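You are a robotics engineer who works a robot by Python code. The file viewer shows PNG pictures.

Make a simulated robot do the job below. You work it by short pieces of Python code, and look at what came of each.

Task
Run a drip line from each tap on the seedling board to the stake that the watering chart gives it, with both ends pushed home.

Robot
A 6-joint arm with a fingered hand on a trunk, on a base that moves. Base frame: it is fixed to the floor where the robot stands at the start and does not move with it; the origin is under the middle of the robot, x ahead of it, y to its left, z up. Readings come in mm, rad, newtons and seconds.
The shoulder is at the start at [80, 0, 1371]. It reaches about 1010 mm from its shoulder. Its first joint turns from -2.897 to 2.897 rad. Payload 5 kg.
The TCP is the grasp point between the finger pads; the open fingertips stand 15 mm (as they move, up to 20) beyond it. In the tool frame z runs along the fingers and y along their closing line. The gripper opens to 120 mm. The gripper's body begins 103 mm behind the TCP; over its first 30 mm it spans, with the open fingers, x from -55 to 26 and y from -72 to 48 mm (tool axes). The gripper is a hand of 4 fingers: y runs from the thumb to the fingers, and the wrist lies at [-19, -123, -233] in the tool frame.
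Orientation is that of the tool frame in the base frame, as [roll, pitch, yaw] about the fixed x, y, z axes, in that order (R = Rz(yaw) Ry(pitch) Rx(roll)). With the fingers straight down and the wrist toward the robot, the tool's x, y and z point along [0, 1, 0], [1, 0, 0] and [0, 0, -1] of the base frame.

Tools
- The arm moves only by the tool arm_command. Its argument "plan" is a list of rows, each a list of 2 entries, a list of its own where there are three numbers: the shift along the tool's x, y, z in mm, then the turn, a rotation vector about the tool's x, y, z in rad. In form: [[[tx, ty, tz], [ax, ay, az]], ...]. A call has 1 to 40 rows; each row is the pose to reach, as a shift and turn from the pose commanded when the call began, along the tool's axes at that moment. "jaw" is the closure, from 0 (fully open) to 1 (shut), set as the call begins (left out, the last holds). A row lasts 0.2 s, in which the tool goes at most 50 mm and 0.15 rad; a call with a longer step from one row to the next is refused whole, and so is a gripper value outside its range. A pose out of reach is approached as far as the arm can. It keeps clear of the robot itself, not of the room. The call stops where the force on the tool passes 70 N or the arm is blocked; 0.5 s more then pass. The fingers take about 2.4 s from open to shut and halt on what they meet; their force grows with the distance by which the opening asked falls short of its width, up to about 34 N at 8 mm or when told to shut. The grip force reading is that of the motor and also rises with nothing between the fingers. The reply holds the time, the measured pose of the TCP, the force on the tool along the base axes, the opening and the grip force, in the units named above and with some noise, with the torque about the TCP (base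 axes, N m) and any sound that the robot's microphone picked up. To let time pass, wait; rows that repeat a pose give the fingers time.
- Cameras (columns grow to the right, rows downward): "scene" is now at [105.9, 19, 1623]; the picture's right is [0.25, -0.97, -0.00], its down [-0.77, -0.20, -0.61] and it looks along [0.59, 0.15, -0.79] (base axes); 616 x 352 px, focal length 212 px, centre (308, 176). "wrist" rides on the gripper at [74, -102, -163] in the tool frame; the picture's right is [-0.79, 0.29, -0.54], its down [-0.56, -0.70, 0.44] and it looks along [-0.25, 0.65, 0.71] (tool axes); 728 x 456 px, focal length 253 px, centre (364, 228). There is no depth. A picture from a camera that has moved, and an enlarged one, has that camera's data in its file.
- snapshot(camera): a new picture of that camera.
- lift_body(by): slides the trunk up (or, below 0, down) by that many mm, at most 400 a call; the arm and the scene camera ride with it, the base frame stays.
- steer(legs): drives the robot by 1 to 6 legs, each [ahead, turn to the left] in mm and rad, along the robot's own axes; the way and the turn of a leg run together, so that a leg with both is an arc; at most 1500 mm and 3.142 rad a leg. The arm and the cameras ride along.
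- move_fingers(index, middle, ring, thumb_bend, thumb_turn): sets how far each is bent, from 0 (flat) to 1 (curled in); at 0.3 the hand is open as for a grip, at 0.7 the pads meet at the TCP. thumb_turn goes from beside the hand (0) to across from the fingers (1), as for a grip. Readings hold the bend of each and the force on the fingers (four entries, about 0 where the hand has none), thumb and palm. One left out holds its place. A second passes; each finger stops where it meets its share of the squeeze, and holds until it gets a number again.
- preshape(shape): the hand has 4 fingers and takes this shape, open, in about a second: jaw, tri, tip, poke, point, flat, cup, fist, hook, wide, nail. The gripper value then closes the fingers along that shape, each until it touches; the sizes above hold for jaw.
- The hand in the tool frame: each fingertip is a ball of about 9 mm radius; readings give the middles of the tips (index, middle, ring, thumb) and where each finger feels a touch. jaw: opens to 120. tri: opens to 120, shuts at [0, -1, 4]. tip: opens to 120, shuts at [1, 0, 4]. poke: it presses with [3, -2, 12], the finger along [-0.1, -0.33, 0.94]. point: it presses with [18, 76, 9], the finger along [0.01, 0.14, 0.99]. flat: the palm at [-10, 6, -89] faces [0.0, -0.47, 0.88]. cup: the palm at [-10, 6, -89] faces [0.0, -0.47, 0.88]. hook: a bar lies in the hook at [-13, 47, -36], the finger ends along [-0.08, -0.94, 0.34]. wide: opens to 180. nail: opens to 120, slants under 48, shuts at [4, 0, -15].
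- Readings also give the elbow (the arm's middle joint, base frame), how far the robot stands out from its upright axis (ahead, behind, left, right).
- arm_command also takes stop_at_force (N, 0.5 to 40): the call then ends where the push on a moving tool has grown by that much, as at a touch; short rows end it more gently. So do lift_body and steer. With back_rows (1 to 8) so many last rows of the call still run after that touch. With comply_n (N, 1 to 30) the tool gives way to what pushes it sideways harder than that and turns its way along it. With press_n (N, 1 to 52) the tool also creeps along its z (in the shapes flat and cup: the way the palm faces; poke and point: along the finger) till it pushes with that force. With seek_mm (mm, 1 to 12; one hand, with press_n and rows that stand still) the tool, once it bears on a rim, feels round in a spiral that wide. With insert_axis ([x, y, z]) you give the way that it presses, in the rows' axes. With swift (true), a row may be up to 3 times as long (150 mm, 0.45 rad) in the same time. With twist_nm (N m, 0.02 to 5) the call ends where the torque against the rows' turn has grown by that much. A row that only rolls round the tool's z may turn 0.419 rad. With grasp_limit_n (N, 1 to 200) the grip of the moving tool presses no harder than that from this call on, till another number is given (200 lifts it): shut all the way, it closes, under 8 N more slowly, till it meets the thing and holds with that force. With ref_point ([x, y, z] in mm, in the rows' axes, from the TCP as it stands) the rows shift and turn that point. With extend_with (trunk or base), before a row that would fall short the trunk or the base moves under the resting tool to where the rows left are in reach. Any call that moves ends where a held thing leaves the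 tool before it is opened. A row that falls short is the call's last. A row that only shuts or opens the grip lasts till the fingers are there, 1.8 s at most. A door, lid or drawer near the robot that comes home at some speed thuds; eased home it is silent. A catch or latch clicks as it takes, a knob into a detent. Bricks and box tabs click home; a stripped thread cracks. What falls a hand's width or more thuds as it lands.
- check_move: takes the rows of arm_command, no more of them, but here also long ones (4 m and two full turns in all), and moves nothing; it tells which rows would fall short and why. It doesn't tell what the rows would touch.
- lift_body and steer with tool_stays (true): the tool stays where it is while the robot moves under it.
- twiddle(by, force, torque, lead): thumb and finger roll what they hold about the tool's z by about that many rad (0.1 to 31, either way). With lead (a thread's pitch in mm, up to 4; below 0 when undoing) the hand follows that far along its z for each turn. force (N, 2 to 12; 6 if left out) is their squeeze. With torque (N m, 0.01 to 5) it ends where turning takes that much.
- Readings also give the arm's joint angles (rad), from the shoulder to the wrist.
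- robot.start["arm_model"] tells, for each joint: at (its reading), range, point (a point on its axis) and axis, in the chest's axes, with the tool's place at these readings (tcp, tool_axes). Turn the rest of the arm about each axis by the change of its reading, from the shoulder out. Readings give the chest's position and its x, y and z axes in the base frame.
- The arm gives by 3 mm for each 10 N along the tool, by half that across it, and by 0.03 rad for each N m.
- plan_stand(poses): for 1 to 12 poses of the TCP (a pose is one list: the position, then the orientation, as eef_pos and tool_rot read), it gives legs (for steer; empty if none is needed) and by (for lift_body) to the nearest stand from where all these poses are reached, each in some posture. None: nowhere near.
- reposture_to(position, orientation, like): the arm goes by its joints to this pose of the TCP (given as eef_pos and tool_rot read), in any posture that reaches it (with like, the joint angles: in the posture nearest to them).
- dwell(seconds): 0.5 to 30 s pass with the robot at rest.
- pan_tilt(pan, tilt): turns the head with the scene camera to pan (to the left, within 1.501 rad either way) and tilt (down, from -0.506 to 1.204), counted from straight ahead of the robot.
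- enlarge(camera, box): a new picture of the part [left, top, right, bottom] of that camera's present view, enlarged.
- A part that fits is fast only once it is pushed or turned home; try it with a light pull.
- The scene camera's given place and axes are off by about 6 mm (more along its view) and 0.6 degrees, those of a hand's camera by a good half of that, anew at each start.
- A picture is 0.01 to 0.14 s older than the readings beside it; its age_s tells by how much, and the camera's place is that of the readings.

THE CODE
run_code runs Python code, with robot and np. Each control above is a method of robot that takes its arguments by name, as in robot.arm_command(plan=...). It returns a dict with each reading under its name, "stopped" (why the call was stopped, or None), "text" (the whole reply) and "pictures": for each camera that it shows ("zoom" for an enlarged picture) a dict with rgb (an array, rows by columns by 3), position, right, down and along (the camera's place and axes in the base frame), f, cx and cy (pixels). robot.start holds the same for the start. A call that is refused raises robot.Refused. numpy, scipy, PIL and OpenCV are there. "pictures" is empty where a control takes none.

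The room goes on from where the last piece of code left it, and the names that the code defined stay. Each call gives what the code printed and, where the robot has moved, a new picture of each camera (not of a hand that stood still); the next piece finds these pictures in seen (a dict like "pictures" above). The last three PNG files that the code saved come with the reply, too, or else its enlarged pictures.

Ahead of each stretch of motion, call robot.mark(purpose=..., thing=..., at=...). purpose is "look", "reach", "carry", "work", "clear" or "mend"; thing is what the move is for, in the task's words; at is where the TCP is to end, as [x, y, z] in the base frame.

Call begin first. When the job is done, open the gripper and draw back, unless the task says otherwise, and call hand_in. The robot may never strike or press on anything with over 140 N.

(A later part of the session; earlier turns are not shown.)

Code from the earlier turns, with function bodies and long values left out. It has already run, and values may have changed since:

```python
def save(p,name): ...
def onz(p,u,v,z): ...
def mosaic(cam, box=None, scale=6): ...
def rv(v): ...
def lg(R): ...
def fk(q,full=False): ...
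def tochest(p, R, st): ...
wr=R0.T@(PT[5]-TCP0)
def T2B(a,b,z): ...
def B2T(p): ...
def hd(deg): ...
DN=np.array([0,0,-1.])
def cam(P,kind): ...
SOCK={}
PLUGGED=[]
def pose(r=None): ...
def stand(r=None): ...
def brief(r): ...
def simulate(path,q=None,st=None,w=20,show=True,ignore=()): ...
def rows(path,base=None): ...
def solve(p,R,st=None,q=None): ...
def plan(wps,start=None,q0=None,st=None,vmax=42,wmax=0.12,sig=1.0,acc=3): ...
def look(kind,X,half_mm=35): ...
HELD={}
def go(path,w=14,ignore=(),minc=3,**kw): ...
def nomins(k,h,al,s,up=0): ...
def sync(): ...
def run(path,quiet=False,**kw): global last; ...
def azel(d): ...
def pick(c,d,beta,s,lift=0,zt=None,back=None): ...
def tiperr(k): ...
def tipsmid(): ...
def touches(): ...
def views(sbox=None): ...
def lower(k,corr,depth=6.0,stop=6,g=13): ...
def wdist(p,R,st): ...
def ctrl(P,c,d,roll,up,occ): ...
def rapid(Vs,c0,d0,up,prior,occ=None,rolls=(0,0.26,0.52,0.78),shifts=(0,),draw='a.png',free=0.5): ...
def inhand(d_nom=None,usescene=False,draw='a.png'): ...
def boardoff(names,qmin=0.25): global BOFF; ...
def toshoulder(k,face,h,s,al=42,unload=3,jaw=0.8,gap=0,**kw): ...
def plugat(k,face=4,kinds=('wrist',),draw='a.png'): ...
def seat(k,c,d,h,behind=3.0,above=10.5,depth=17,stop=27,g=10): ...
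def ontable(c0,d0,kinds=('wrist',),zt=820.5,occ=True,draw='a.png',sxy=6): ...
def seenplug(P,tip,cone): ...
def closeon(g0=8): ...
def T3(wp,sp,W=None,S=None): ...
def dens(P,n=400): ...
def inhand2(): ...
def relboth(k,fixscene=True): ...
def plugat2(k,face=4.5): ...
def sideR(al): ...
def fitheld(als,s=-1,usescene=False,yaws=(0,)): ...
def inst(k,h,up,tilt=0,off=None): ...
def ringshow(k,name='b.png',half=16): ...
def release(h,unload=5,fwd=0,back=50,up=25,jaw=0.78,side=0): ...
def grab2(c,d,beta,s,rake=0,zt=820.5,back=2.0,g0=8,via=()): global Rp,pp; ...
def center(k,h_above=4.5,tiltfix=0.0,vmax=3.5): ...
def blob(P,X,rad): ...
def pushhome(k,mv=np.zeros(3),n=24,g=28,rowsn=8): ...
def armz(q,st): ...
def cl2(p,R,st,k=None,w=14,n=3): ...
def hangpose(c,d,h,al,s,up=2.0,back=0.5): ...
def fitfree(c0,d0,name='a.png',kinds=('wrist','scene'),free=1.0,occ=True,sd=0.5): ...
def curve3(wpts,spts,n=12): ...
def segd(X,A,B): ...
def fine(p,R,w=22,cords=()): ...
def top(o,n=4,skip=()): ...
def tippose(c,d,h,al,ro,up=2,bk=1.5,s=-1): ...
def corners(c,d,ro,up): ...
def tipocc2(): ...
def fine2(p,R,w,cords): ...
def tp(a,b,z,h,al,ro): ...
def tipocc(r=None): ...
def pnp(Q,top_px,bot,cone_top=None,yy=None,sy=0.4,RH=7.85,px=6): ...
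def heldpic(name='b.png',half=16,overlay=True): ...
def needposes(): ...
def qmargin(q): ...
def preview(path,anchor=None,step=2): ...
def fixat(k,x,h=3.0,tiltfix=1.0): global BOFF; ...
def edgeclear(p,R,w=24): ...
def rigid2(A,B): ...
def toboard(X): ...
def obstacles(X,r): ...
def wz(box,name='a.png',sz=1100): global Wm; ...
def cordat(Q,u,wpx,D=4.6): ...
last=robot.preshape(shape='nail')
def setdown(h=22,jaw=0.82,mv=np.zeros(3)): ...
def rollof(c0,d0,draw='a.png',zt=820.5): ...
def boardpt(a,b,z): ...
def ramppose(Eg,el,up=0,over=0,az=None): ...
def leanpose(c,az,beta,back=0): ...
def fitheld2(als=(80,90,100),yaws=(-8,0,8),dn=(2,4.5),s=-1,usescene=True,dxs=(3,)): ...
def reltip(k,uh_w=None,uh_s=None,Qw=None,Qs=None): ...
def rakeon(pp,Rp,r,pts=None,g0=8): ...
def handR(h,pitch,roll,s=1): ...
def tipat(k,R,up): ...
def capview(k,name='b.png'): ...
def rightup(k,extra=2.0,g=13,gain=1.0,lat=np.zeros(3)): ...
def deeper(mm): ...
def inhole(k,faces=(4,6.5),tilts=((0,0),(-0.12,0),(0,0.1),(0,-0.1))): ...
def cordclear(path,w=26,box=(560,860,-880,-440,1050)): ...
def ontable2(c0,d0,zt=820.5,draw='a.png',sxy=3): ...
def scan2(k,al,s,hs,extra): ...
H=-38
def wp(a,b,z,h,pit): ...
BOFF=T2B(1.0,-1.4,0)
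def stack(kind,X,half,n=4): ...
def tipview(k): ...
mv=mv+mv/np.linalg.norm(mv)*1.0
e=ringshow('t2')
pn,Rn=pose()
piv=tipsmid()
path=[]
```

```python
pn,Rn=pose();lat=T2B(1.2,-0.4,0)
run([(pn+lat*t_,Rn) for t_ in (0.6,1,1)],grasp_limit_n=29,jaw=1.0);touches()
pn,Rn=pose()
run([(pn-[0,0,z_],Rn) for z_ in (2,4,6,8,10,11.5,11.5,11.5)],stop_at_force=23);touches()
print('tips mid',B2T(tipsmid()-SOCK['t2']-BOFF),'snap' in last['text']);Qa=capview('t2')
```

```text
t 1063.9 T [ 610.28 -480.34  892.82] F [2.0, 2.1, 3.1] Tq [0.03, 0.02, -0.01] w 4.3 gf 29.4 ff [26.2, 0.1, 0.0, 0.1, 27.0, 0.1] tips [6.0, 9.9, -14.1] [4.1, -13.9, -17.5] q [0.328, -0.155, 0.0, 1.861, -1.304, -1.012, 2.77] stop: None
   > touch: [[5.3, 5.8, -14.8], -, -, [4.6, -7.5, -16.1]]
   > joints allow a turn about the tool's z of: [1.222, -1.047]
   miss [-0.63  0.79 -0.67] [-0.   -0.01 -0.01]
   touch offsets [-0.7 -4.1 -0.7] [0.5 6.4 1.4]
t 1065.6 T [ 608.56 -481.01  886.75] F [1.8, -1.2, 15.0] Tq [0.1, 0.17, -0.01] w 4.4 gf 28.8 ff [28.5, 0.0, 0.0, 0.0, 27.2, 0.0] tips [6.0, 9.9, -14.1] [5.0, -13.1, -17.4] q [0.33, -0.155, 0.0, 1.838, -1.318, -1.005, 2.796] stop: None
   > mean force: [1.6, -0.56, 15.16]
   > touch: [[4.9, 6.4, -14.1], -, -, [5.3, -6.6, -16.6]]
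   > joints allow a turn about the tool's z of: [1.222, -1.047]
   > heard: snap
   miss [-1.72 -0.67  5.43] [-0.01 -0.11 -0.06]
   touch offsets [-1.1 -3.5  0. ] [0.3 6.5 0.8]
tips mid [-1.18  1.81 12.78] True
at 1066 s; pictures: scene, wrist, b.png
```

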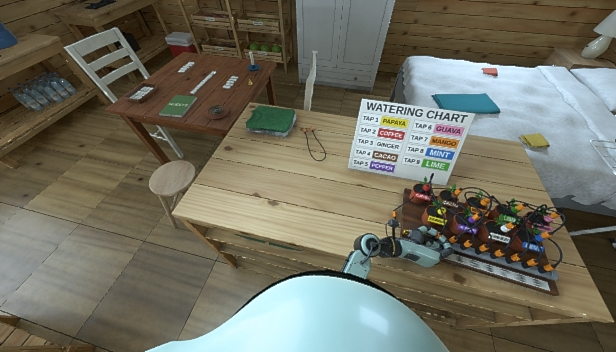

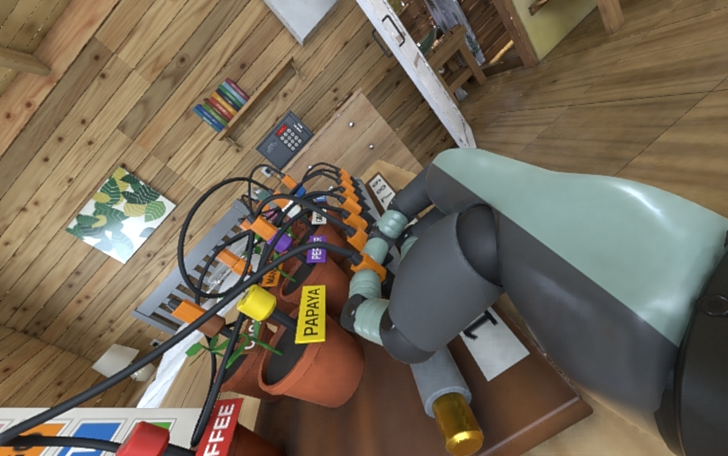

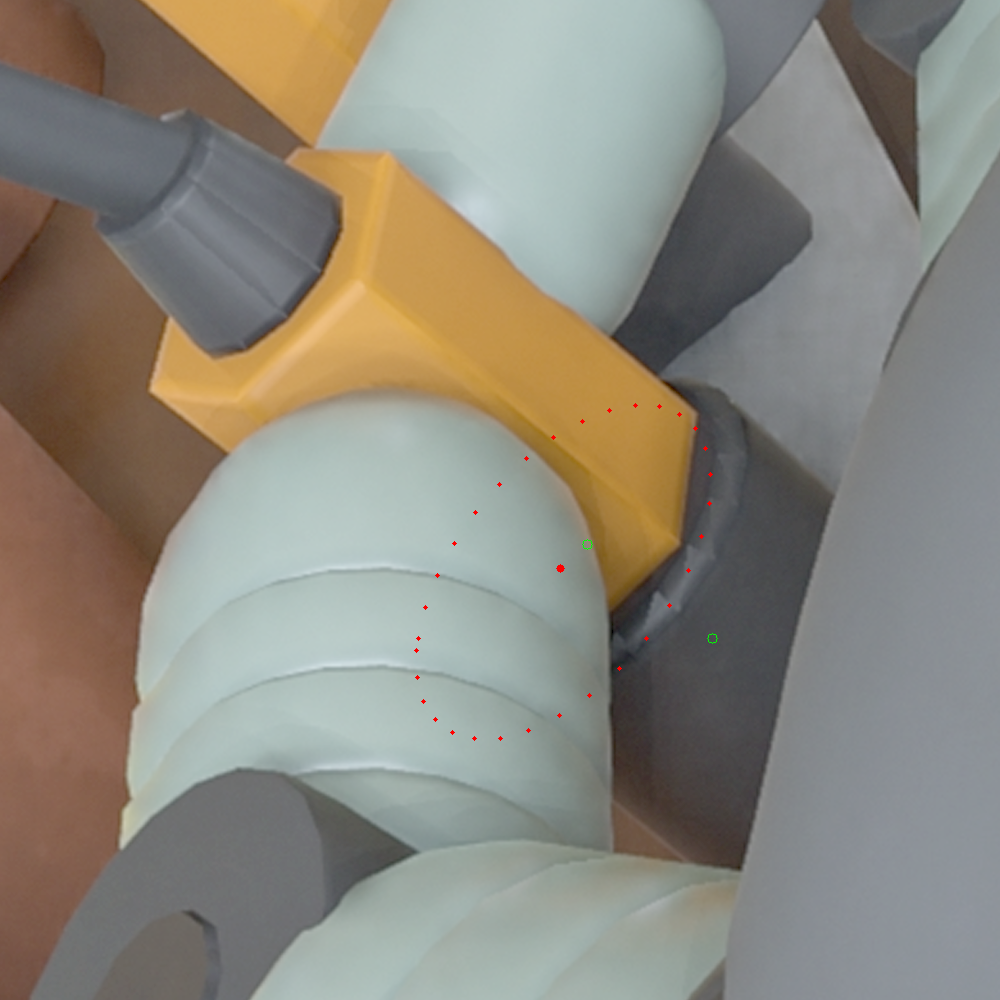

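```python
PLUGGED.append('t2')
release(H,unload=7.5,back=42,up=42,jaw=0.80)
W0,Sm=views([370,160,480,260])
```

```text
t 1068.1 T [ 575.8  -453.4   928.52] F [0.4, -0.7, 0.3] Tq [-0.01, -0.01, -0.02] w 26.2 gf 0.0 ff [0.0, 0.1, 0.0, 0.0, 0.0, 0.0] tips [3.9, 22.0, -15.2] [3.6, -22.1, -15.9] q [0.281, -0.25, 0.0, 2.051, -1.267, -1.086, 2.677] stop: None
   > joints allow a turn about the tool's z of: [1.222, -0.175]
   miss [ 0.34  1.75 -7.73] [ 0.03  0.24 -0.06]
at 1068 s; pictures: scene, wrist, w.png, s.png
```

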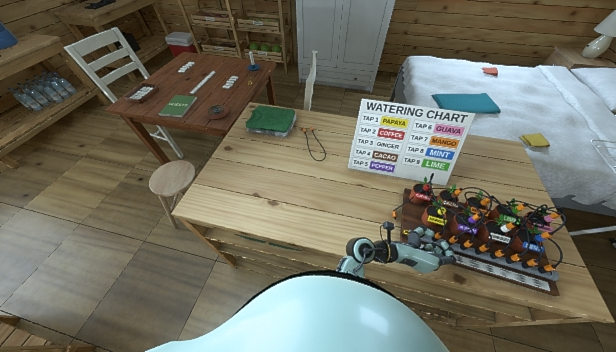

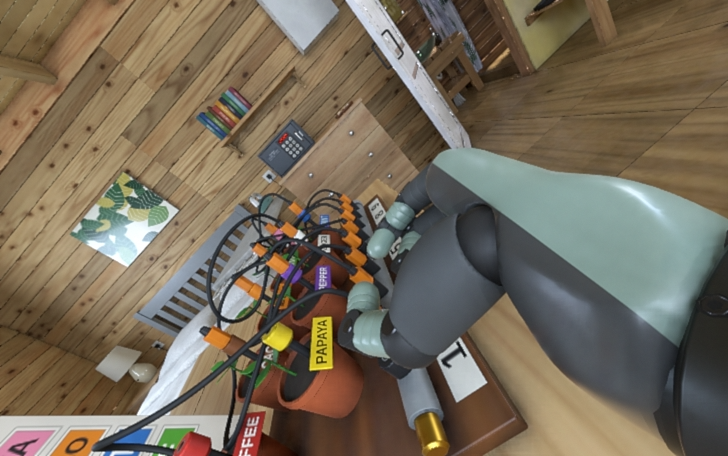

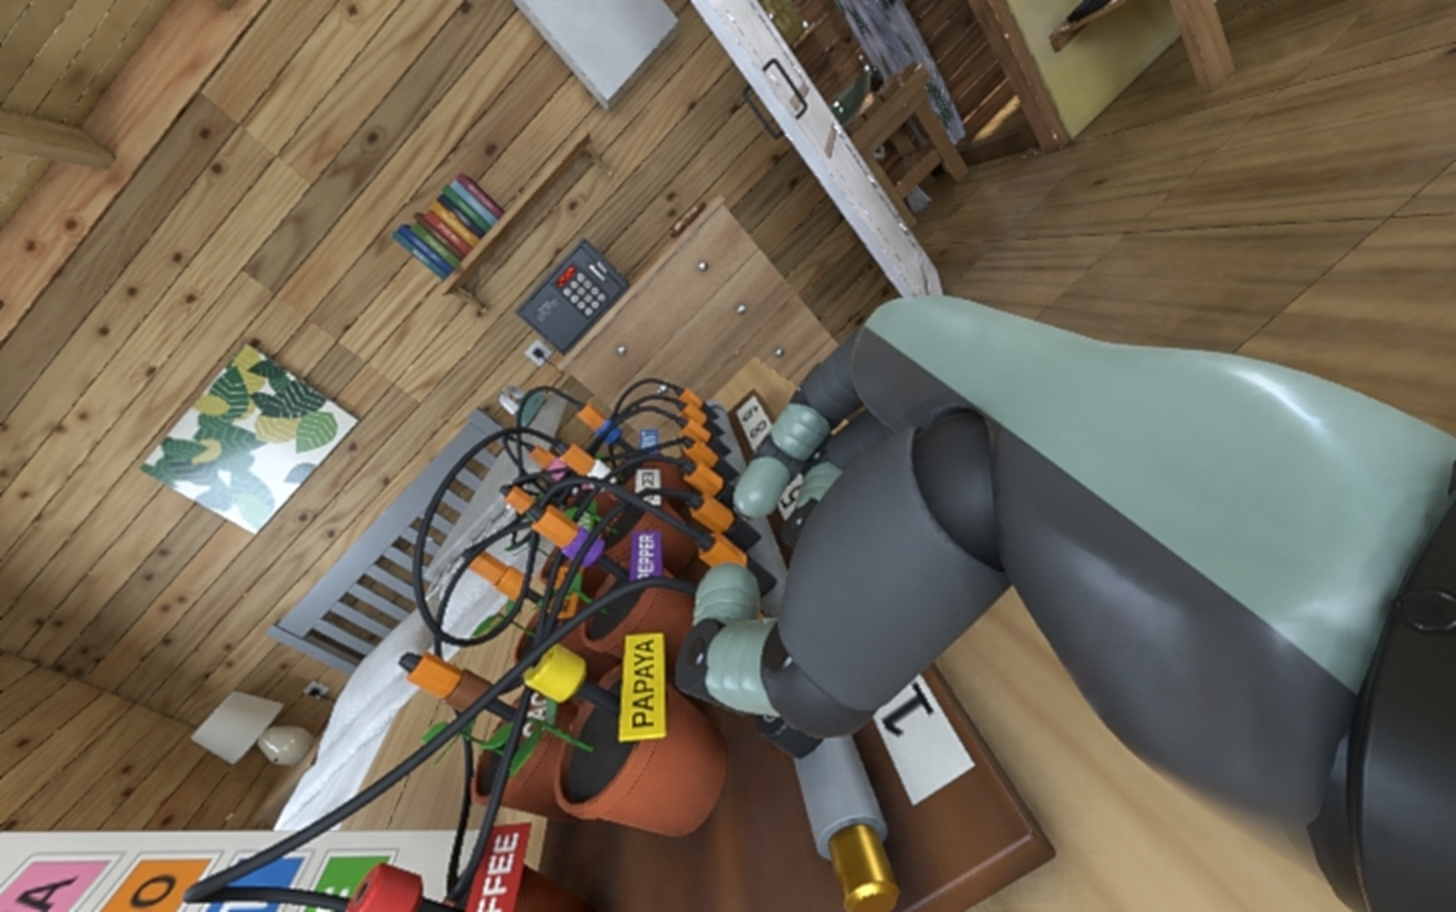

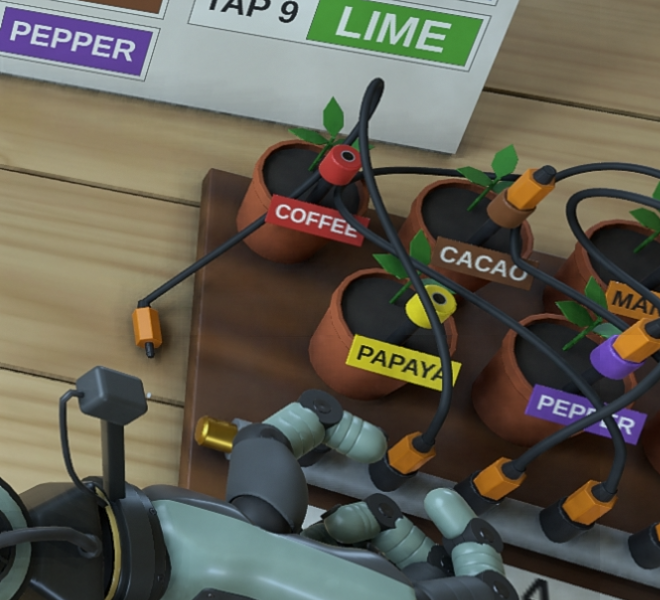

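```python
Sm2=cam(mosaic('scene',[385,168,445,225],16),'scene');save(Sm2,'s.png')
Wz=cam(mosaic('wrist',[80,380,300,456],6),'wrist');save(Wz,'w.png')
```

```text
at 1068 s; pictures: s.png, w.png
```

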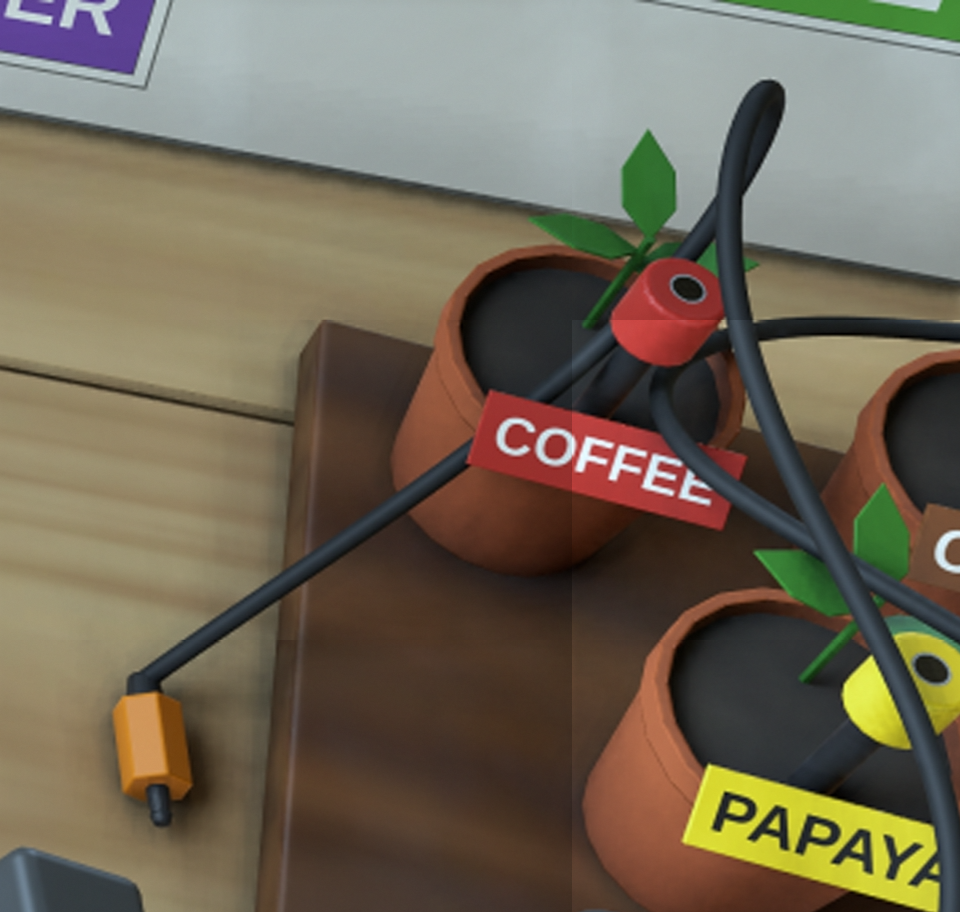

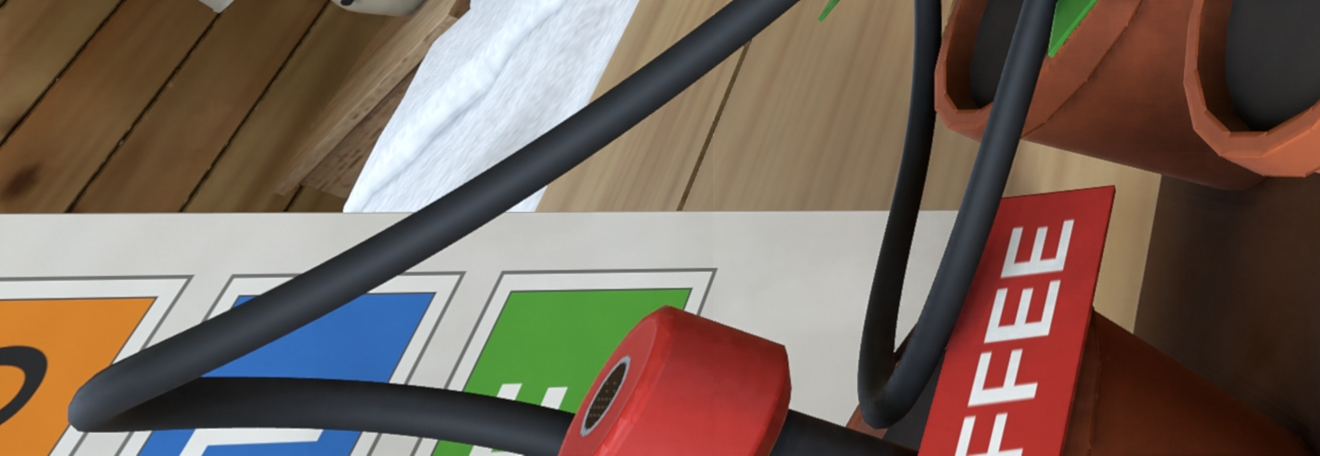

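```python
c0,d0=seenplug(Sm2,(160,818),(142,680));print(B2T(c0),azel(d0))
cS,dS=ontable(c0,d0,kinds=('scene',),occ=False)
for uv in ((322,322),(300,560),(278,860)): print('edge top',B2T(onz(Sm2,*uv,836)))
for uv in ((300,358),(282,580),(262,860)): print('edge foot',B2T(onz(Sm2,*uv,820.5)))
for az in (-160,-170,-178):
  for be in (0,8,16):
    p,R=pick(cS+T2B(0,28,0),hd(az),be,-1,zt=820.5,back=3);print(az,be,cl2(p,R,stand(),w=26))
```

```text
[ 681.3  -351.14  827.5 ] (np.float64(-173.4), np.float64(0.0))
plug [ 681.32 -351.29  827.81] [-172.9   -0.6] score 0.89 [0. 0.]
edge top [ 813.59 -391.78  836.  ]
edge top [ 738.28 -384.45  836.  ]
edge top [ 653.5  -377.46  836.  ]
edge foot [ 812.45 -391.53  820.5 ]
edge foot [ 741.77 -385.46  820.5 ]
edge foot [ 661.39 -379.18  820.5 ]
-160 0 (array([ 0.16,  0.17,  1.88, -0.59, -1.67,  0.91]), [('table', 2.5), ('board', 13.6), ('pipe', 30.5)])
-160 8 (array([ 0.13,  0.23,  1.8 , -0.67, -1.75,  0.84]), [('table', 1.8), ('board', 16.2), ('pot coffee', 31.4)])
-160 16 (array([ 0.1 ,  0.29,  1.7 , -0.76, -1.82,  0.78]), [('table', 1.2), ('board', 16.4), ('pot coffee', 31.6)])
-170 0 (array([ 0.13,  0.22,  1.82, -0.66, -1.76,  1.06]), [('table', 2.5), ('board', 13.2), ('pipe', 25.7)])
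-170 8 (array([ 0.11,  0.28,  1.73, -0.72, -1.84,  0.99]), [('table', 1.8), ('board', 13.5), ('pipe', 30.0)])
-170 16 (array([ 0.1 ,  0.35,  1.62, -0.79, -1.91,  0.93]), [('table', 1.2), ('board', 13.3), ('pot coffee', 28.4)])
-178 0 (array([ 0.12,  0.26,  1.76, -0.7 , -1.84,  1.18]), [('table', 2.5), ('board', 11.8), ('pipe', 23.5)])
-178 8 (array([ 0.11,  0.32,  1.66, -0.75, -1.92,  1.11]), [('table', 1.8), ('board', 11.9), ('pipe', 28.3)])
-178 16 (array([ 0.1 ,  0.39,  1.55, -0.79, -1.98,  1.04]), [('table', 1.2), ('board', 11.6), ('pot coffee', 28.0)])
at 1068 s; pictures: a.png
```

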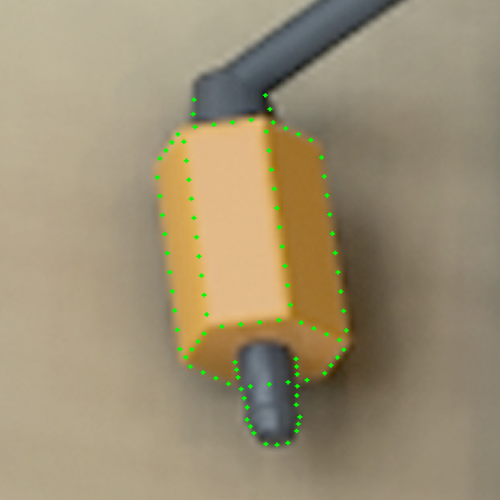

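```python
BE=15
pp,Rp=pick(cS,hd(-173),BE,-1,zt=820.5,back=3);yv=Rp[:,1]*[1,1,0];yv/=np.linalg.norm(yv)
ph=pp-yv*7+[0,0,28];pn,Rn=pose()
wps=[(pn+T2B(4,25,35),None),(T2B(640,-355,950),None),(ph+T2B(-8,6,35),Rp,'j'),(ph,Rp)]
path=plan(wps,vmax=36,wmax=0.13,sig=0.8);simulate(path,w=26);preview(path,step=2);print(robot.check_move(plan=rows(path))['text'][:200])
```

```text
rows 17 ikerr 0.0 margin 0.01 dq 0.20 min|j6| 1.13 wd 565 qend [ 0.14  0.38  1.65 -0.8  -1.95  0.89] [('pot coffee', (16, 16)), ('board', (19, 16)), ('table', (29, 16)), ('pot papaya', (31, 16))]
[ 577. -448.  935.] wrist [ 470. -209.  965.] low 898  barb [-180.  -85.] [ 0.26 -0.24  2.08 -1.25 -1.13  2.61]
[ 585. -424.  958.] wrist [ 481. -188. 1015.] low 934  barb [176. -73.] [ 0.18 -0.2   2.19 -1.17 -1.3   2.27]
[ 606. -397.  958.] wrist [ 504. -171. 1050.] low 946  barb [175. -60.] [ 0.11 -0.11  2.22 -1.1  -1.46  1.95]
[ 626. -372.  953.] wrist [ 531. -161. 1081.] low 948  barb [177. -47.] [ 0.07 -0.01  2.22 -1.03 -1.61  1.66]
[ 642. -355.  942.] wrist [ 562. -161. 1102.] low 939  barb [179. -34.] [ 0.06  0.09  2.17 -0.97 -1.73  1.41]
[ 652. -349.  922.] wrist [ 599. -171. 1110.] low 921  barb [-180.  -21.] [ 0.08  0.18  2.08 -0.92 -1.84  1.2 ]
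[ 660. -345.  902.] wrist [ 640. -185. 1112.] low 905  barb [-177.   -9.] [ 0.1   0.27  1.95 -0.88 -1.93  1.01]
[ 668. -343.  879.] wrist [ 686. -202. 1102.] low 882  barb [-174.    3.] [ 0.13  0.37  1.77 -0.83 -2.    0.87]
[ 676. -346.  847.] wrist [ 704. -211. 1072.] low 850  barb [-172.    6.] [ 0.14  0.38  1.65 -0.8  -1.95  0.89]
[ 676. -346.  847.] wrist [ 704. -211. 1072.] low 850  barb [-172.    6.] [ 0.14  0.38  1.65 -0.8  -1.95  0.89]
every row is in reach
fingertips at the last pose, as now bent (base frame): [[771.0, -99.0, 861.0], [756.0, -76.0, 903.0], [737.0, -80.0, 918.0], [751.0, -60.0, 860.0]]
at 1068 s; pictures: scene, wrist
```

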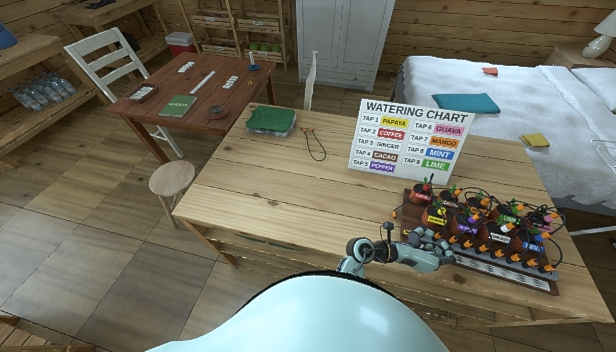

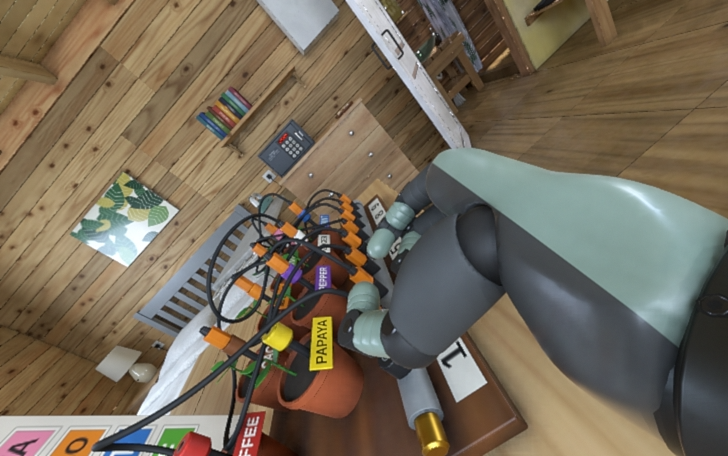

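```python
wps=[(pn+T2B(4,25,35),None),(T2B(640,-355,945),None),(ph+T2B(-10,5,35),None),(ph,Rp,'j')]
path=plan(wps,vmax=36,wmax=0.13,sig=0.8)
robot.mark(purpose='reach',thing='free end of the line from tap 2',at=(pp-yv*28).round().tolist())
go(path,w=26)
cS2,dS2=ontable2(cS,dS)
print(B2T(tipsmid()))
```

```text
rows 16 ikerr 0.0 margin 0.05 dq 0.19 min|j6| 1.13 wd 565 qend [ 0.14  0.38  1.65 -0.8  -1.95  0.89] [('pot coffee', (16, 15)), ('board', (19, 15)), ('table', (29, 15)), ('pot papaya', (31, 14))]
t 1071.8 T [ 675.68 -346.13  847.32] F [-0.3, 0.7, -0.7] Tq [-0.01, -0.01, 0.01] w 25.7 gf 0.0 ff [0.0, 0.0, 0.0, 0.1, 0.1, 0.1] tips [3.9, 22.0, -15.2] [3.6, -22.1, -15.9] q [0.141, 0.382, 0.0, 1.655, -0.796, -1.957, 0.887] stop: None
   > joints allow a turn about the tool's z of: [0.0, -2.094]
   miss [-0.59  0.34  0.8 ] [-0.05  0.29  0.09]
plug [ 682.61 -349.63  828.95] [-173.    -0.5] score 0.77 roll 58.290714287214385
[ 683.29 -344.76  861.33]
at 1072 s; pictures: scene, wrist, a.png
```

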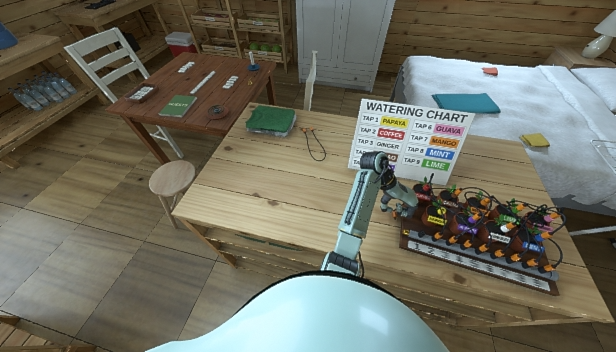

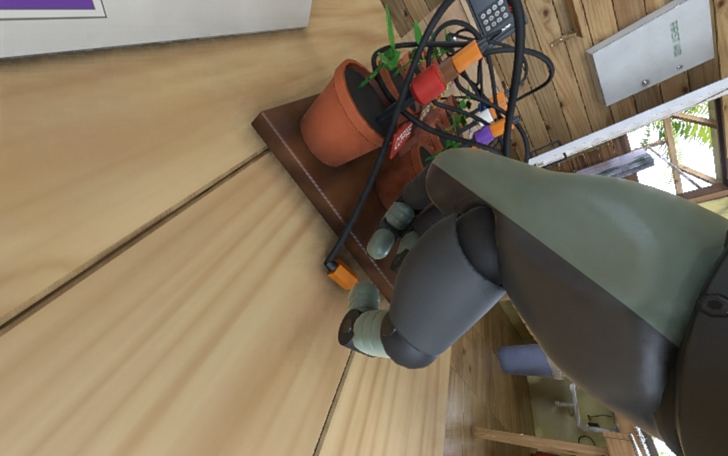

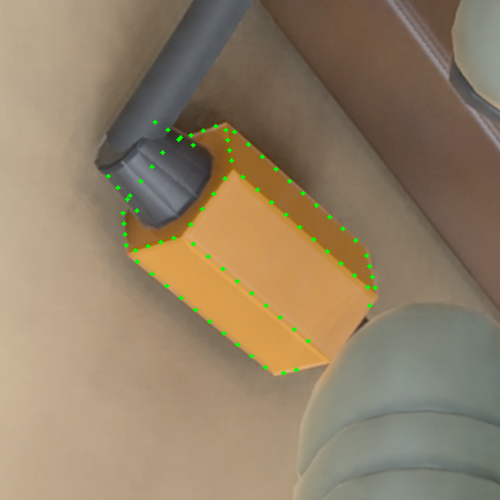

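```python
pp,Rp=pick(T2B(682,-350.5,827.8),hd(-173),13,-1,zt=820.5,back=4.5)
ok=rakeon(pp,Rp,29,pts=((6,18),(6,11),(7.5,8),(12,5.8),(18,2.8),(24,0.3),(28,-0.8),(29,-1)))
print(ok,B2T(tipsmid()))
Pw=look('wrist',tipsmid(),45);save(Pw,'w.png')
cS,dS=ontable2(T2B(681,-327,828),hd(-180),sxy=4);p,R=pose();print(R.T@(cS-p),azel(-R[:,0]))
```

```text
down: off [ 0.37  0.95 -3.33] [1.4, 0.1, 0.0, 0.1, 1.1, 0.0] ['mean force: [-0.08, -0.1, 1.13]', 'touch: [[9.3, 16.4, -6.3], -, -, [10.0, -16.1, -7.5]]']
True [ 683.66 -321.08  829.57]
plug [ 682.64 -325.65  827.4 ] [-177.1    1.6] score 0.13 roll 56.2824678416485
[  2.37   4.11 -13.14] (np.float64(-174.7), np.float64(12.6))
at 1075 s; pictures: scene, wrist, w.png, a.png
```

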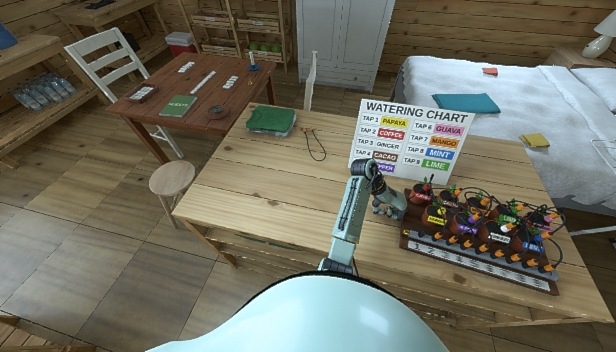

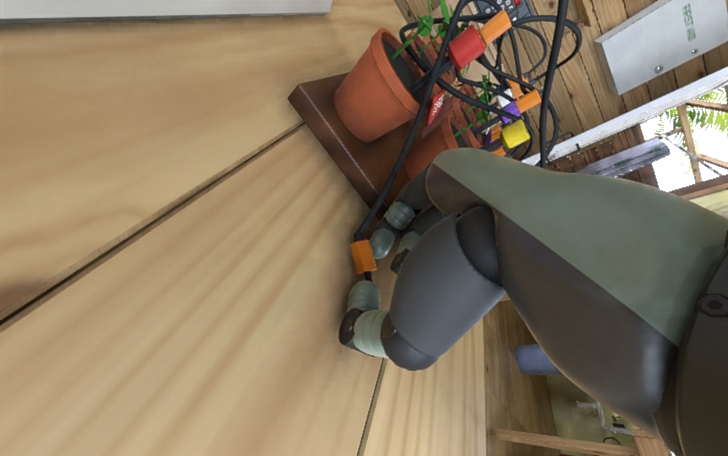

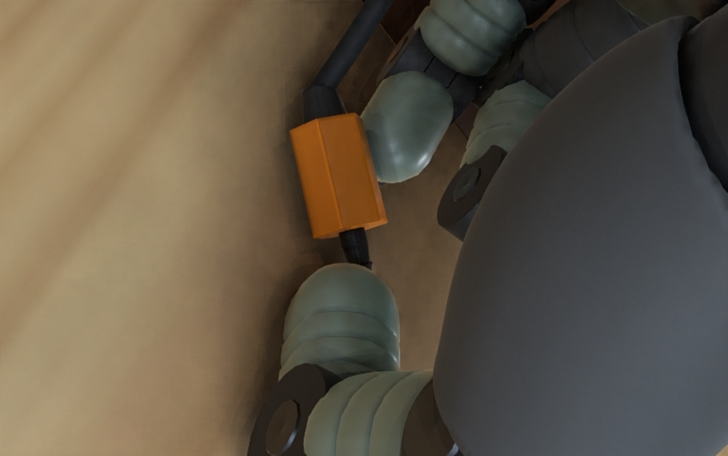

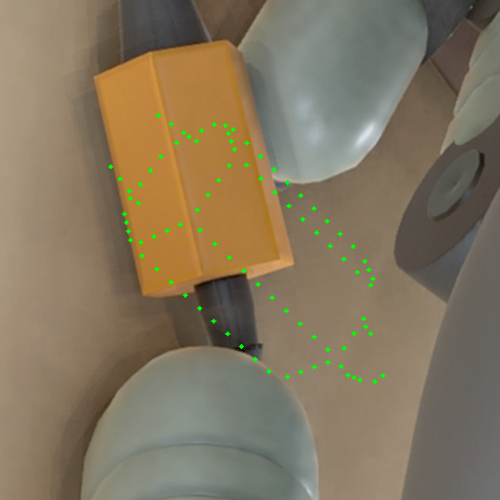

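```python
ca,da=seenplug(Pw,(360,268),(320,92));print(B2T(ca),azel(da))
cS,dS=ontable2(ca,da);p,R=pose();print(R.T@(cS-p),R.T@dS,last['fingertips'])
for az in (160,150,140,130,120):
    for s_ in (-1,1):
      for be in (0,13):
        p,R=pick(cS,hd(az),be,s_,zt=820.5,back=3);print(az,s_,be,cl2(p,R,stand(),w=26))
```

```text
[ 692.58 -327.36  827.5 ] (np.float64(135.7), np.float64(0.0))
plug [ 693.33 -326.71  828.22] [137.9  -1.3] score 0.80 roll 0.027281848652741303
[ 12.48   6.27 -16.15] [-0.66 -0.74  0.14] [[3.4, 21.8, -14.5], [-11.3, -3.5, -55.8], [-33.1, -7.6, -64.9], [3.2, -22.3, -17.0]]
160 -1 0 (array([ 0.11,  0.4 ,  1.54, -0.74, -2.02,  1.52]), [('table', 2.5), ('board', 9.2), ('pipe', 32.5)])
160 -1 13 (array([ 0.13,  0.52,  1.34, -0.74, -2.12,  1.41]), [('table', 1.4), ('board', 8.2), ('pot coffee', 24.6)])
160 1 0 (array([ 0.59,  0.51,  1.37,  0.72, -1.94, -1.54]), [('board', -1.6), ('table', 2.5), ('papaya', 18.8)])
160 1 13 (array([ 0.57,  0.64,  1.12,  0.69, -2.01, -1.47]), [('coffee', -9.1), ('board', -1.8), ('table', 1.1)])
150 -1 0 (array([ 0.12,  0.46,  1.45, -0.72, -2.1 ,  1.68]), [('table', 2.5), ('board', 10.5), ('pipe', 37.1)])
150 -1 13 (array([ 0.15,  0.58,  1.25, -0.69, -2.19,  1.58]), [('table', 1.4), ('board', 9.0), ('pot coffee', 30.1)])
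150 1 0 (array([ 0.6 ,  0.45,  1.46,  0.72, -1.87, -1.4 ]), [('board', 0.4), ('table', 2.5), ('papaya', 18.5)])
150 1 13 (array([ 0.6 ,  0.58,  1.22,  0.72, -1.96, -1.32]), [('board', 0.2), ('table', 1.1), ('coffee', 1.9)])
140 -1 0 (array([ 0.13,  0.51,  1.36, -0.69, -2.17,  1.84]), [('table', 2.5), ('board', 12.7), ('pipe', 34.9)])
140 -1 13 (array([ 0.18,  0.63,  1.16, -0.62, -2.25,  1.75]), [('table', 1.4), ('board', 10.8), ('pot coffee', 36.8)])
140 1 0 (array([ 0.61,  0.4 ,  1.55,  0.69, -1.8 , -1.25]), [('table', 2.5), ('board', 3.7), ('papaya', 23.0)])
140 1 13 (array([ 0.62,  0.51,  1.33,  0.74, -1.89, -1.17]), [('table', 1.1), ('papaya', 2.2), ('board', 3.4)])
130 -1 0 (array([ 0.15,  0.57,  1.27, -0.63, -2.23,  2.02]), [('table', 2.5), ('board', 15.8), ('pipe', 28.3)])
130 -1 13 (array([ 0.2 ,  0.68,  1.07, -0.53, -2.29,  1.94]), [('table', 1.4), ('board', 12.6), ('pipe', 32.0)])
130 1 0 (array([ 0.61,  0.34,  1.63,  0.66, -1.72, -1.1 ]), [('table', 2.5), ('board', 8.2), ('pipe', 22.5)])
130 1 13 (array([ 0.63,  0.45,  1.43,  0.73, -1.82, -1.02]), [('table', 1.1), ('papaya', 2.4), ('pot coffee', 6.3)])
120 -1 0 (array([ 0.18,  0.62,  1.18, -0.55, -2.28,  2.2 ]), [('table', 2.5), ('board', 19.4), ('pipe', 24.7)])
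120 -1 13 (array([ 0.23,  0.72,  0.99, -0.42, -2.32,  2.13]), [('table', 1.4), ('board', 15.5), ('pipe', 25.6)])
120 1 0 (array([ 0.6 ,  0.29,  1.71,  0.6 , -1.64, -0.95]), [('table', 2.5), ('board', 13.7), ('pipe', 21.3)])
120 1 13 (array([ 0.64,  0.39,  1.54,  0.71, -1.74, -0.87]), [('table', 1.1), ('pot coffee', 4.8), ('papaya', 9.3)])
at 1075 s; pictures: a.png
```

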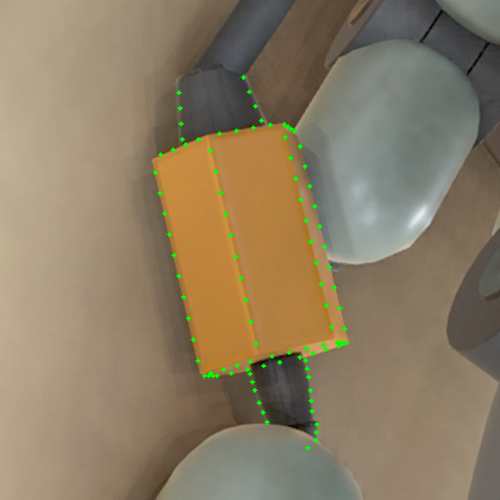

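```python
pn,Rn=pose();mv=T2B(11,8,0)
run([(pn+mv*t_+[0,0,z_],Rn) for t_,z_ in ((0.05,1.5),(0.25,2),(0.55,2),(0.85,2),(1,2),(1,2))],quiet=True)
Pw=look('wrist',tipsmid(),45);save(Pw,'w.png');print(B2T(tipsmid()),last['finger forces'])
```

```text
[ 696.74 -313.38  830.95] [0.1, 0.0, 0.0, 0.0, 0.1, 0.0]
at 1076 s; pictures: scene, wrist, w.png
```

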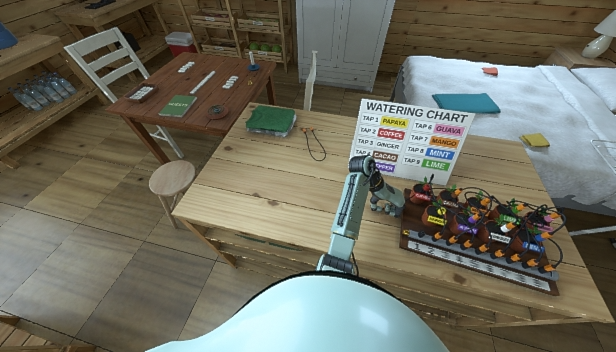

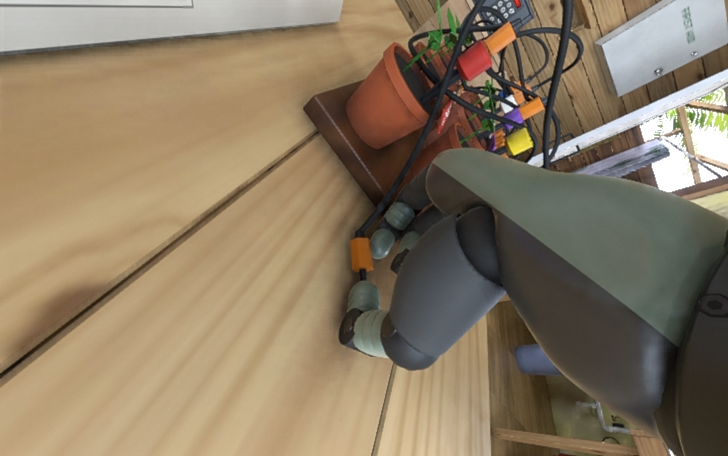

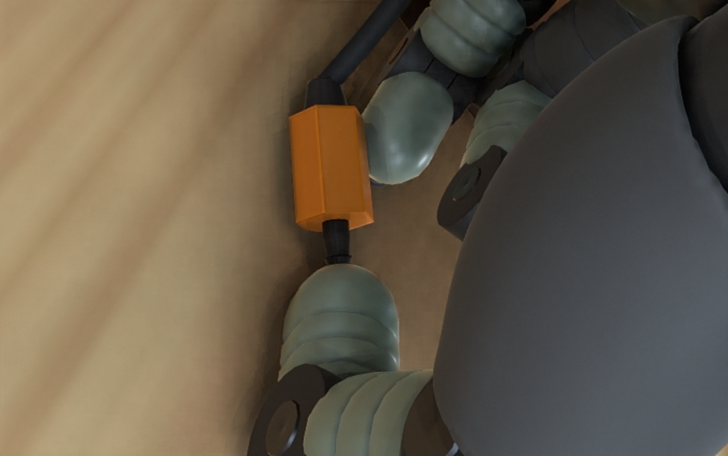

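```python
ca,da=seenplug(Pw,(338,266),(325,85));cS,dS=ontable2(ca,da);azS=azel(dS)[0]
st=stand()
for dz in (80,120,160,200):
    s2=(st[0],st[1],st[2],st[3]+dz);row=[]
    for az,be in ((azS,14),(azS+8,14),(azS+8,6)):
        p,R=pick(cS,hd(az),be,-1,zt=820.5,back=3);q=solve(p,R,s2);row.append(None if q is None else q[[1,3,4,5,6]].round(2).tolist())
    print(dz,row)
    for h in (-35,-45):
        p,R=nomins('coffee',h,82,-1);print('     coffee',h,cl2(p,R,s2,k='coffee',w=10))
```

```text
plug [ 708.25 -319.96  828.78] [124.9  -0.3] score 0.78 roll 0.24752044457401104
80 [[0.81, 0.57, -0.36, -2.01, 2.21], [0.75, 0.69, -0.44, -2.02, 2.07], [0.65, 0.9, -0.51, -2.03, 2.11]]
     coffee -35 (array([ 0.14,  0.17,  1.4 , -1.45, -1.11,  3.  ]), [('pot coffee', 17.1), ('pot papaya', 18.3), ('papaya', 20.4)])
     coffee -45 (array([ 0.1 ,  0.28,  1.25, -1.47, -1.33,  3.07]), [('pot coffee', 14.8), ('pot papaya', 22.7), ('papaya', 23.1)])
120 [None, None, [0.68, 0.71, -0.48, -1.89, 2.19]]
     coffee -35 (array([ 0.14,  0.19,  1.25, -1.51, -1.1 ,  3.14]), [('pot coffee', 17.1), ('pot papaya', 18.3), ('papaya', 20.4)])
     coffee -45 (array([ 0.1 ,  0.3 ,  1.1 , -1.5 , -1.32, -3.08]), [('pot coffee', 14.8), ('pot papaya', 22.7), ('papaya', 23.1)])
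160 [None, None, None]
     coffee -35 (array([ 0.14,  0.23,  1.08, -1.58, -1.1 , -2.99]), [('pot coffee', 17.1), ('pot papaya', 18.3), ('papaya', 20.4)])
     coffee -45 (array([ 0.1 ,  0.35,  0.9 , -1.54, -1.31, -2.92]), [('pot coffee', 14.8), ('pot papaya', 22.7), ('papaya', 23.1)])
200 [None, None, None]
     coffee -35 (array([ 0.14,  0.29,  0.86, -1.66, -1.11, -2.81]), [('pot coffee', 17.1), ('pot papaya', 18.3), ('papaya', 20.4)])
     coffee -45 (array([ 0.1 ,  0.45,  0.6 , -1.59, -1.31, -2.71]), [('pot coffee', 14.8), ('pot papaya', 22.7), ('papaya', 23.1)])
at 1076 s; pictures: a.png
```

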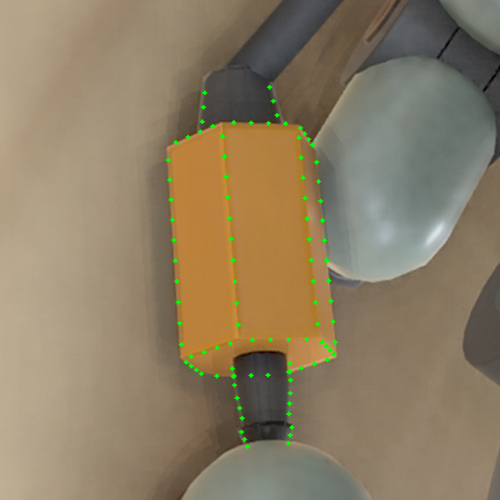

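```python
def wdist(p,R,st): pc,Rc=tochest(p,R,st);return np.linalg.norm(pc+Rc@wr-[80,0,0])
print([ (j4,round(np.linalg.norm(fk(np.array([0,0.5,0,j4,0,-1,0]))[0]+fk(np.array([0,0.5,0,j4,0,-1,0]))[1]@wr-[80,0,0]))) for j4 in (0.04,0.2,0.3,0.4,0.5,0.6,0.7)])
for dz in (75,90,100,110):
    s2=(st[0],st[1],st[2],st[3]+dz)
    for az,be in ((127,14),(131,14),(127,8),(131,8)):
        p,R=pick(cS,hd(az),be,-1,zt=817.5,back=3);q=solve(p,R,s2);p2=p+[0,0,25];q2=solve(p2,R,s2)
        print(dz,az,be,round(wdist(p,R,s2)),None if q is None else q[[1,3,4,5,6]].round(2).tolist(),'lifted j6',None if q2 is None else round(q2[5],2))
```

```text
[(0.04, 748), (0.2, 751), (0.3, 750), (0.4, 747), (0.5, 743), (0.6, 737), (0.7, 728)]
75 127 14 735 [0.79, 0.62, -0.39, -2.03, 2.17] lifted j6 -2.12
75 131 14 731 [0.76, 0.68, -0.43, -2.03, 2.1] lifted j6 -2.12
75 127 8 720 [0.71, 0.79, -0.44, -2.04, 2.2] lifted j6 -2.12
75 131 8 714 [0.68, 0.84, -0.48, -2.04, 2.13] lifted j6 -2.11
90 127 14 743 [0.83, 0.51, -0.37, -1.95, 2.2] lifted j6 -2.07
90 131 14 738 [0.79, 0.58, -0.41, -1.97, 2.13] lifted j6 -2.07
90 127 8 727 [0.72, 0.72, -0.43, -1.99, 2.22] lifted j6 -2.08
90 131 8 722 [0.69, 0.77, -0.46, -1.99, 2.15] lifted j6 -2.07
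100 127 14 748 [0.86, 0.4, -0.36, -1.89, 2.23] lifted j6 -2.03
100 131 14 743 [0.81, 0.5, -0.41, -1.91, 2.15] lifted j6 -2.03
100 127 8 732 [0.74, 0.66, -0.42, -1.95, 2.24] lifted j6 -2.04
100 131 8 727 [0.7, 0.72, -0.46, -1.95, 2.17] lifted j6 -2.04
110 127 14 753 None lifted j6 -1.98
110 131 14 748 None lifted j6 -1.99
110 127 8 737 [0.75, 0.59, -0.41, -1.91, 2.26] lifted j6 -2.01
110 131 8 732 [0.72, 0.66, -0.45, -1.91, 2.19] lifted j6 -2.01
at 1076 s; pictures: none, as the robot has not moved
```

```python
last=robot.lift_body(by=100,tool_stays=True);sync();brief(last);print(stand(),B2T(tipsmid()))
cS,dS=ontable2(cS,dS);azS=azel(dS)[0]
for az,be in ((azS+2,10),(azS+2,12)):
    p,R=pick(cS,hd(az),be,-1,zt=817.5,back=3);print(round(wdist(p,R,stand())),cl2(p,R,stand(),w=26))
```

```text
t 1078.5 T [ 689.92 -315.22  815.9 ] F [-0.9, 0.1, 1.9] Tq [-0.02, -0.05, -0.01] w 24.6 gf 0.0 ff [1.0, 0.0, 0.0, 0.1, 0.6, 0.0] tips [4.2, 21.5, -15.2] [3.2, -22.3, -17.0] q [0.08, 0.323, 0.0, 1.361, -0.721, -1.709, 1.213] stop: None
   > touch: [[8.8, 15.2, -6.1], -, -, [10.0, -15.3, -6.7]]
(161.3, -82.9, np.float64(0.3568277660801739), 1415.0) [ 696.93 -313.49  830.76]
plug [ 708.35 -319.97  828.73] [124.3  -0.4] score 0.81 roll 0.2570302793722838
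737 (array([ 0.19,  0.77,  0.59, -0.4 , -1.95,  2.24]), [('table', -1.4), ('board', 18.0), ('pot coffee', 41.8)])
742 (array([ 0.19,  0.81,  0.51, -0.38, -1.93,  2.24]), [('table', -1.5), ('board', 17.4), ('pot coffee', 39.2)])
at 1078 s; pictures: scene, wrist, a.png
```

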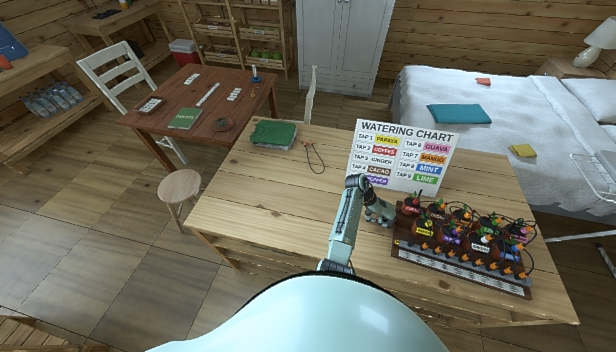

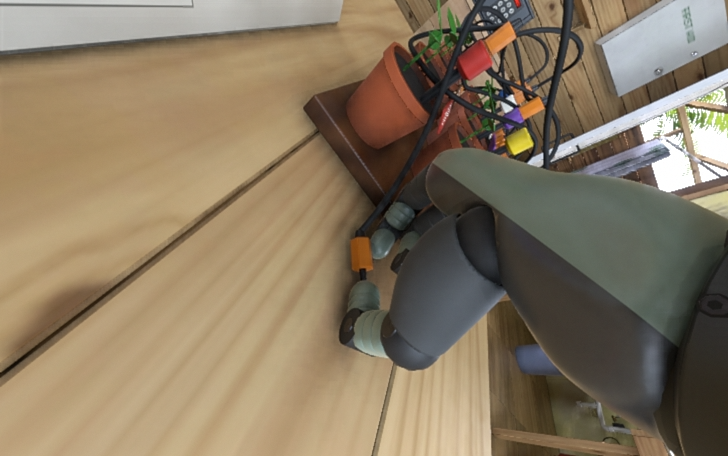

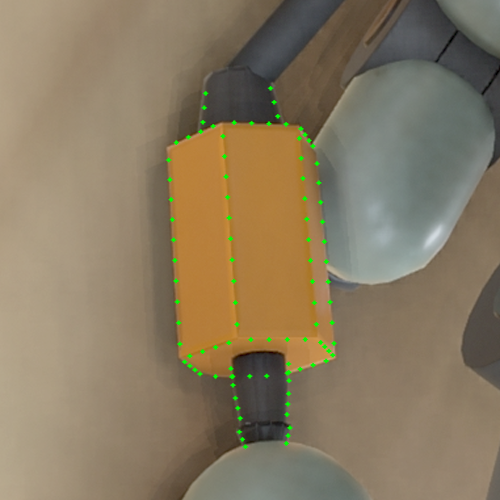

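```python
pp,Rp=pick(cS,hd(126),11,-1,zt=819,back=3);pn,Rn=pose();IT=np.array([3.9,21.5,-15.2])
i0=pn+Rn@IT;i1=pp+Rp@IT;path=[]
for t_,z_ in ((0.01,4),(0.06,8),(0.18,10),(0.33,10),(0.48,10),(0.63,10),(0.78,9),(0.9,7),(0.98,4),(1,1.5),(1,0.5)):
    R=rv(lg(Rp@Rn.T)*t_)@Rn;path.append((i0+(i1-i0)*t_+[0,0,z_]-R@IT,R))
preview(path,step=2)
go(path,w=26,ignore=('table',),quiet=True)
p,R=pose();print('off',B2T(p-pp),last['finger forces'],last['joint angles'])
cS,dS=ontable2(cS,dS);print(R.T@(cS-p),R.T@dS)
```

```text
[ 690. -315.  820.] wrist [ 710. -180. 1046.] low 823  barb [-173.    4.] [ 0.08  0.33  1.36 -0.72 -1.72  1.22]
[ 693. -314.  826.] wrist [ 735. -185. 1052.] low 829  barb [177.   4.] [ 0.08  0.4   1.27 -0.71 -1.82  1.37]
[ 697. -313.  826.] wrist [ 777. -203. 1053.] low 830  barb [158.   3.] [ 0.11  0.53  1.06 -0.64 -1.94  1.67]
[ 702. -315.  825.] wrist [ 810. -235. 1052.] low 829  barb [140.   3.] [ 0.15  0.67  0.82 -0.51 -1.99  1.99]
[ 705. -318.  821.] wrist [ 826. -261. 1048.] low 824  barb [128.   2.] [ 0.19  0.77  0.61 -0.4  -1.97  2.21]
[ 705. -318.  817.] wrist [ 828. -264. 1045.] low 821  barb [127.   2.] [ 0.19  0.79  0.56 -0.39 -1.95  2.24]
[ 705. -318.  817.] wrist [ 828. -264. 1045.] low 821  barb [127.   2.] [ 0.19  0.79  0.56 -0.39 -1.95  2.24]
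rows 11 ikerr 0.0 margin 0.01 dq 0.16 min|j6| 1.72 wd 739 qend [ 0.19  0.79  0.56 -0.39 -1.95  2.24] [('board', (19, 10)), ('pot coffee', (31, 2)), ('pipe', (45, 10)), ('coffee', (56, 0))]
Traceback (most recent call last):
  File "code536", line 6, in <module>
    go(path,w=26,ignore=('table',),quiet=True)
    ~~^^^^^^^^^^^^^^^^^^^^^^^^^^^^^^^^^^^^^^^^
  File "code33", line 7, in go
    return run(path,**kw)
  File "code42", line 13, in run
    last=robot.arm_command(plan=rows(path),**kw)
Refused: row 4 steps farther than a row can; nothing moved
at 1078 s; pictures: scene, wrist
```

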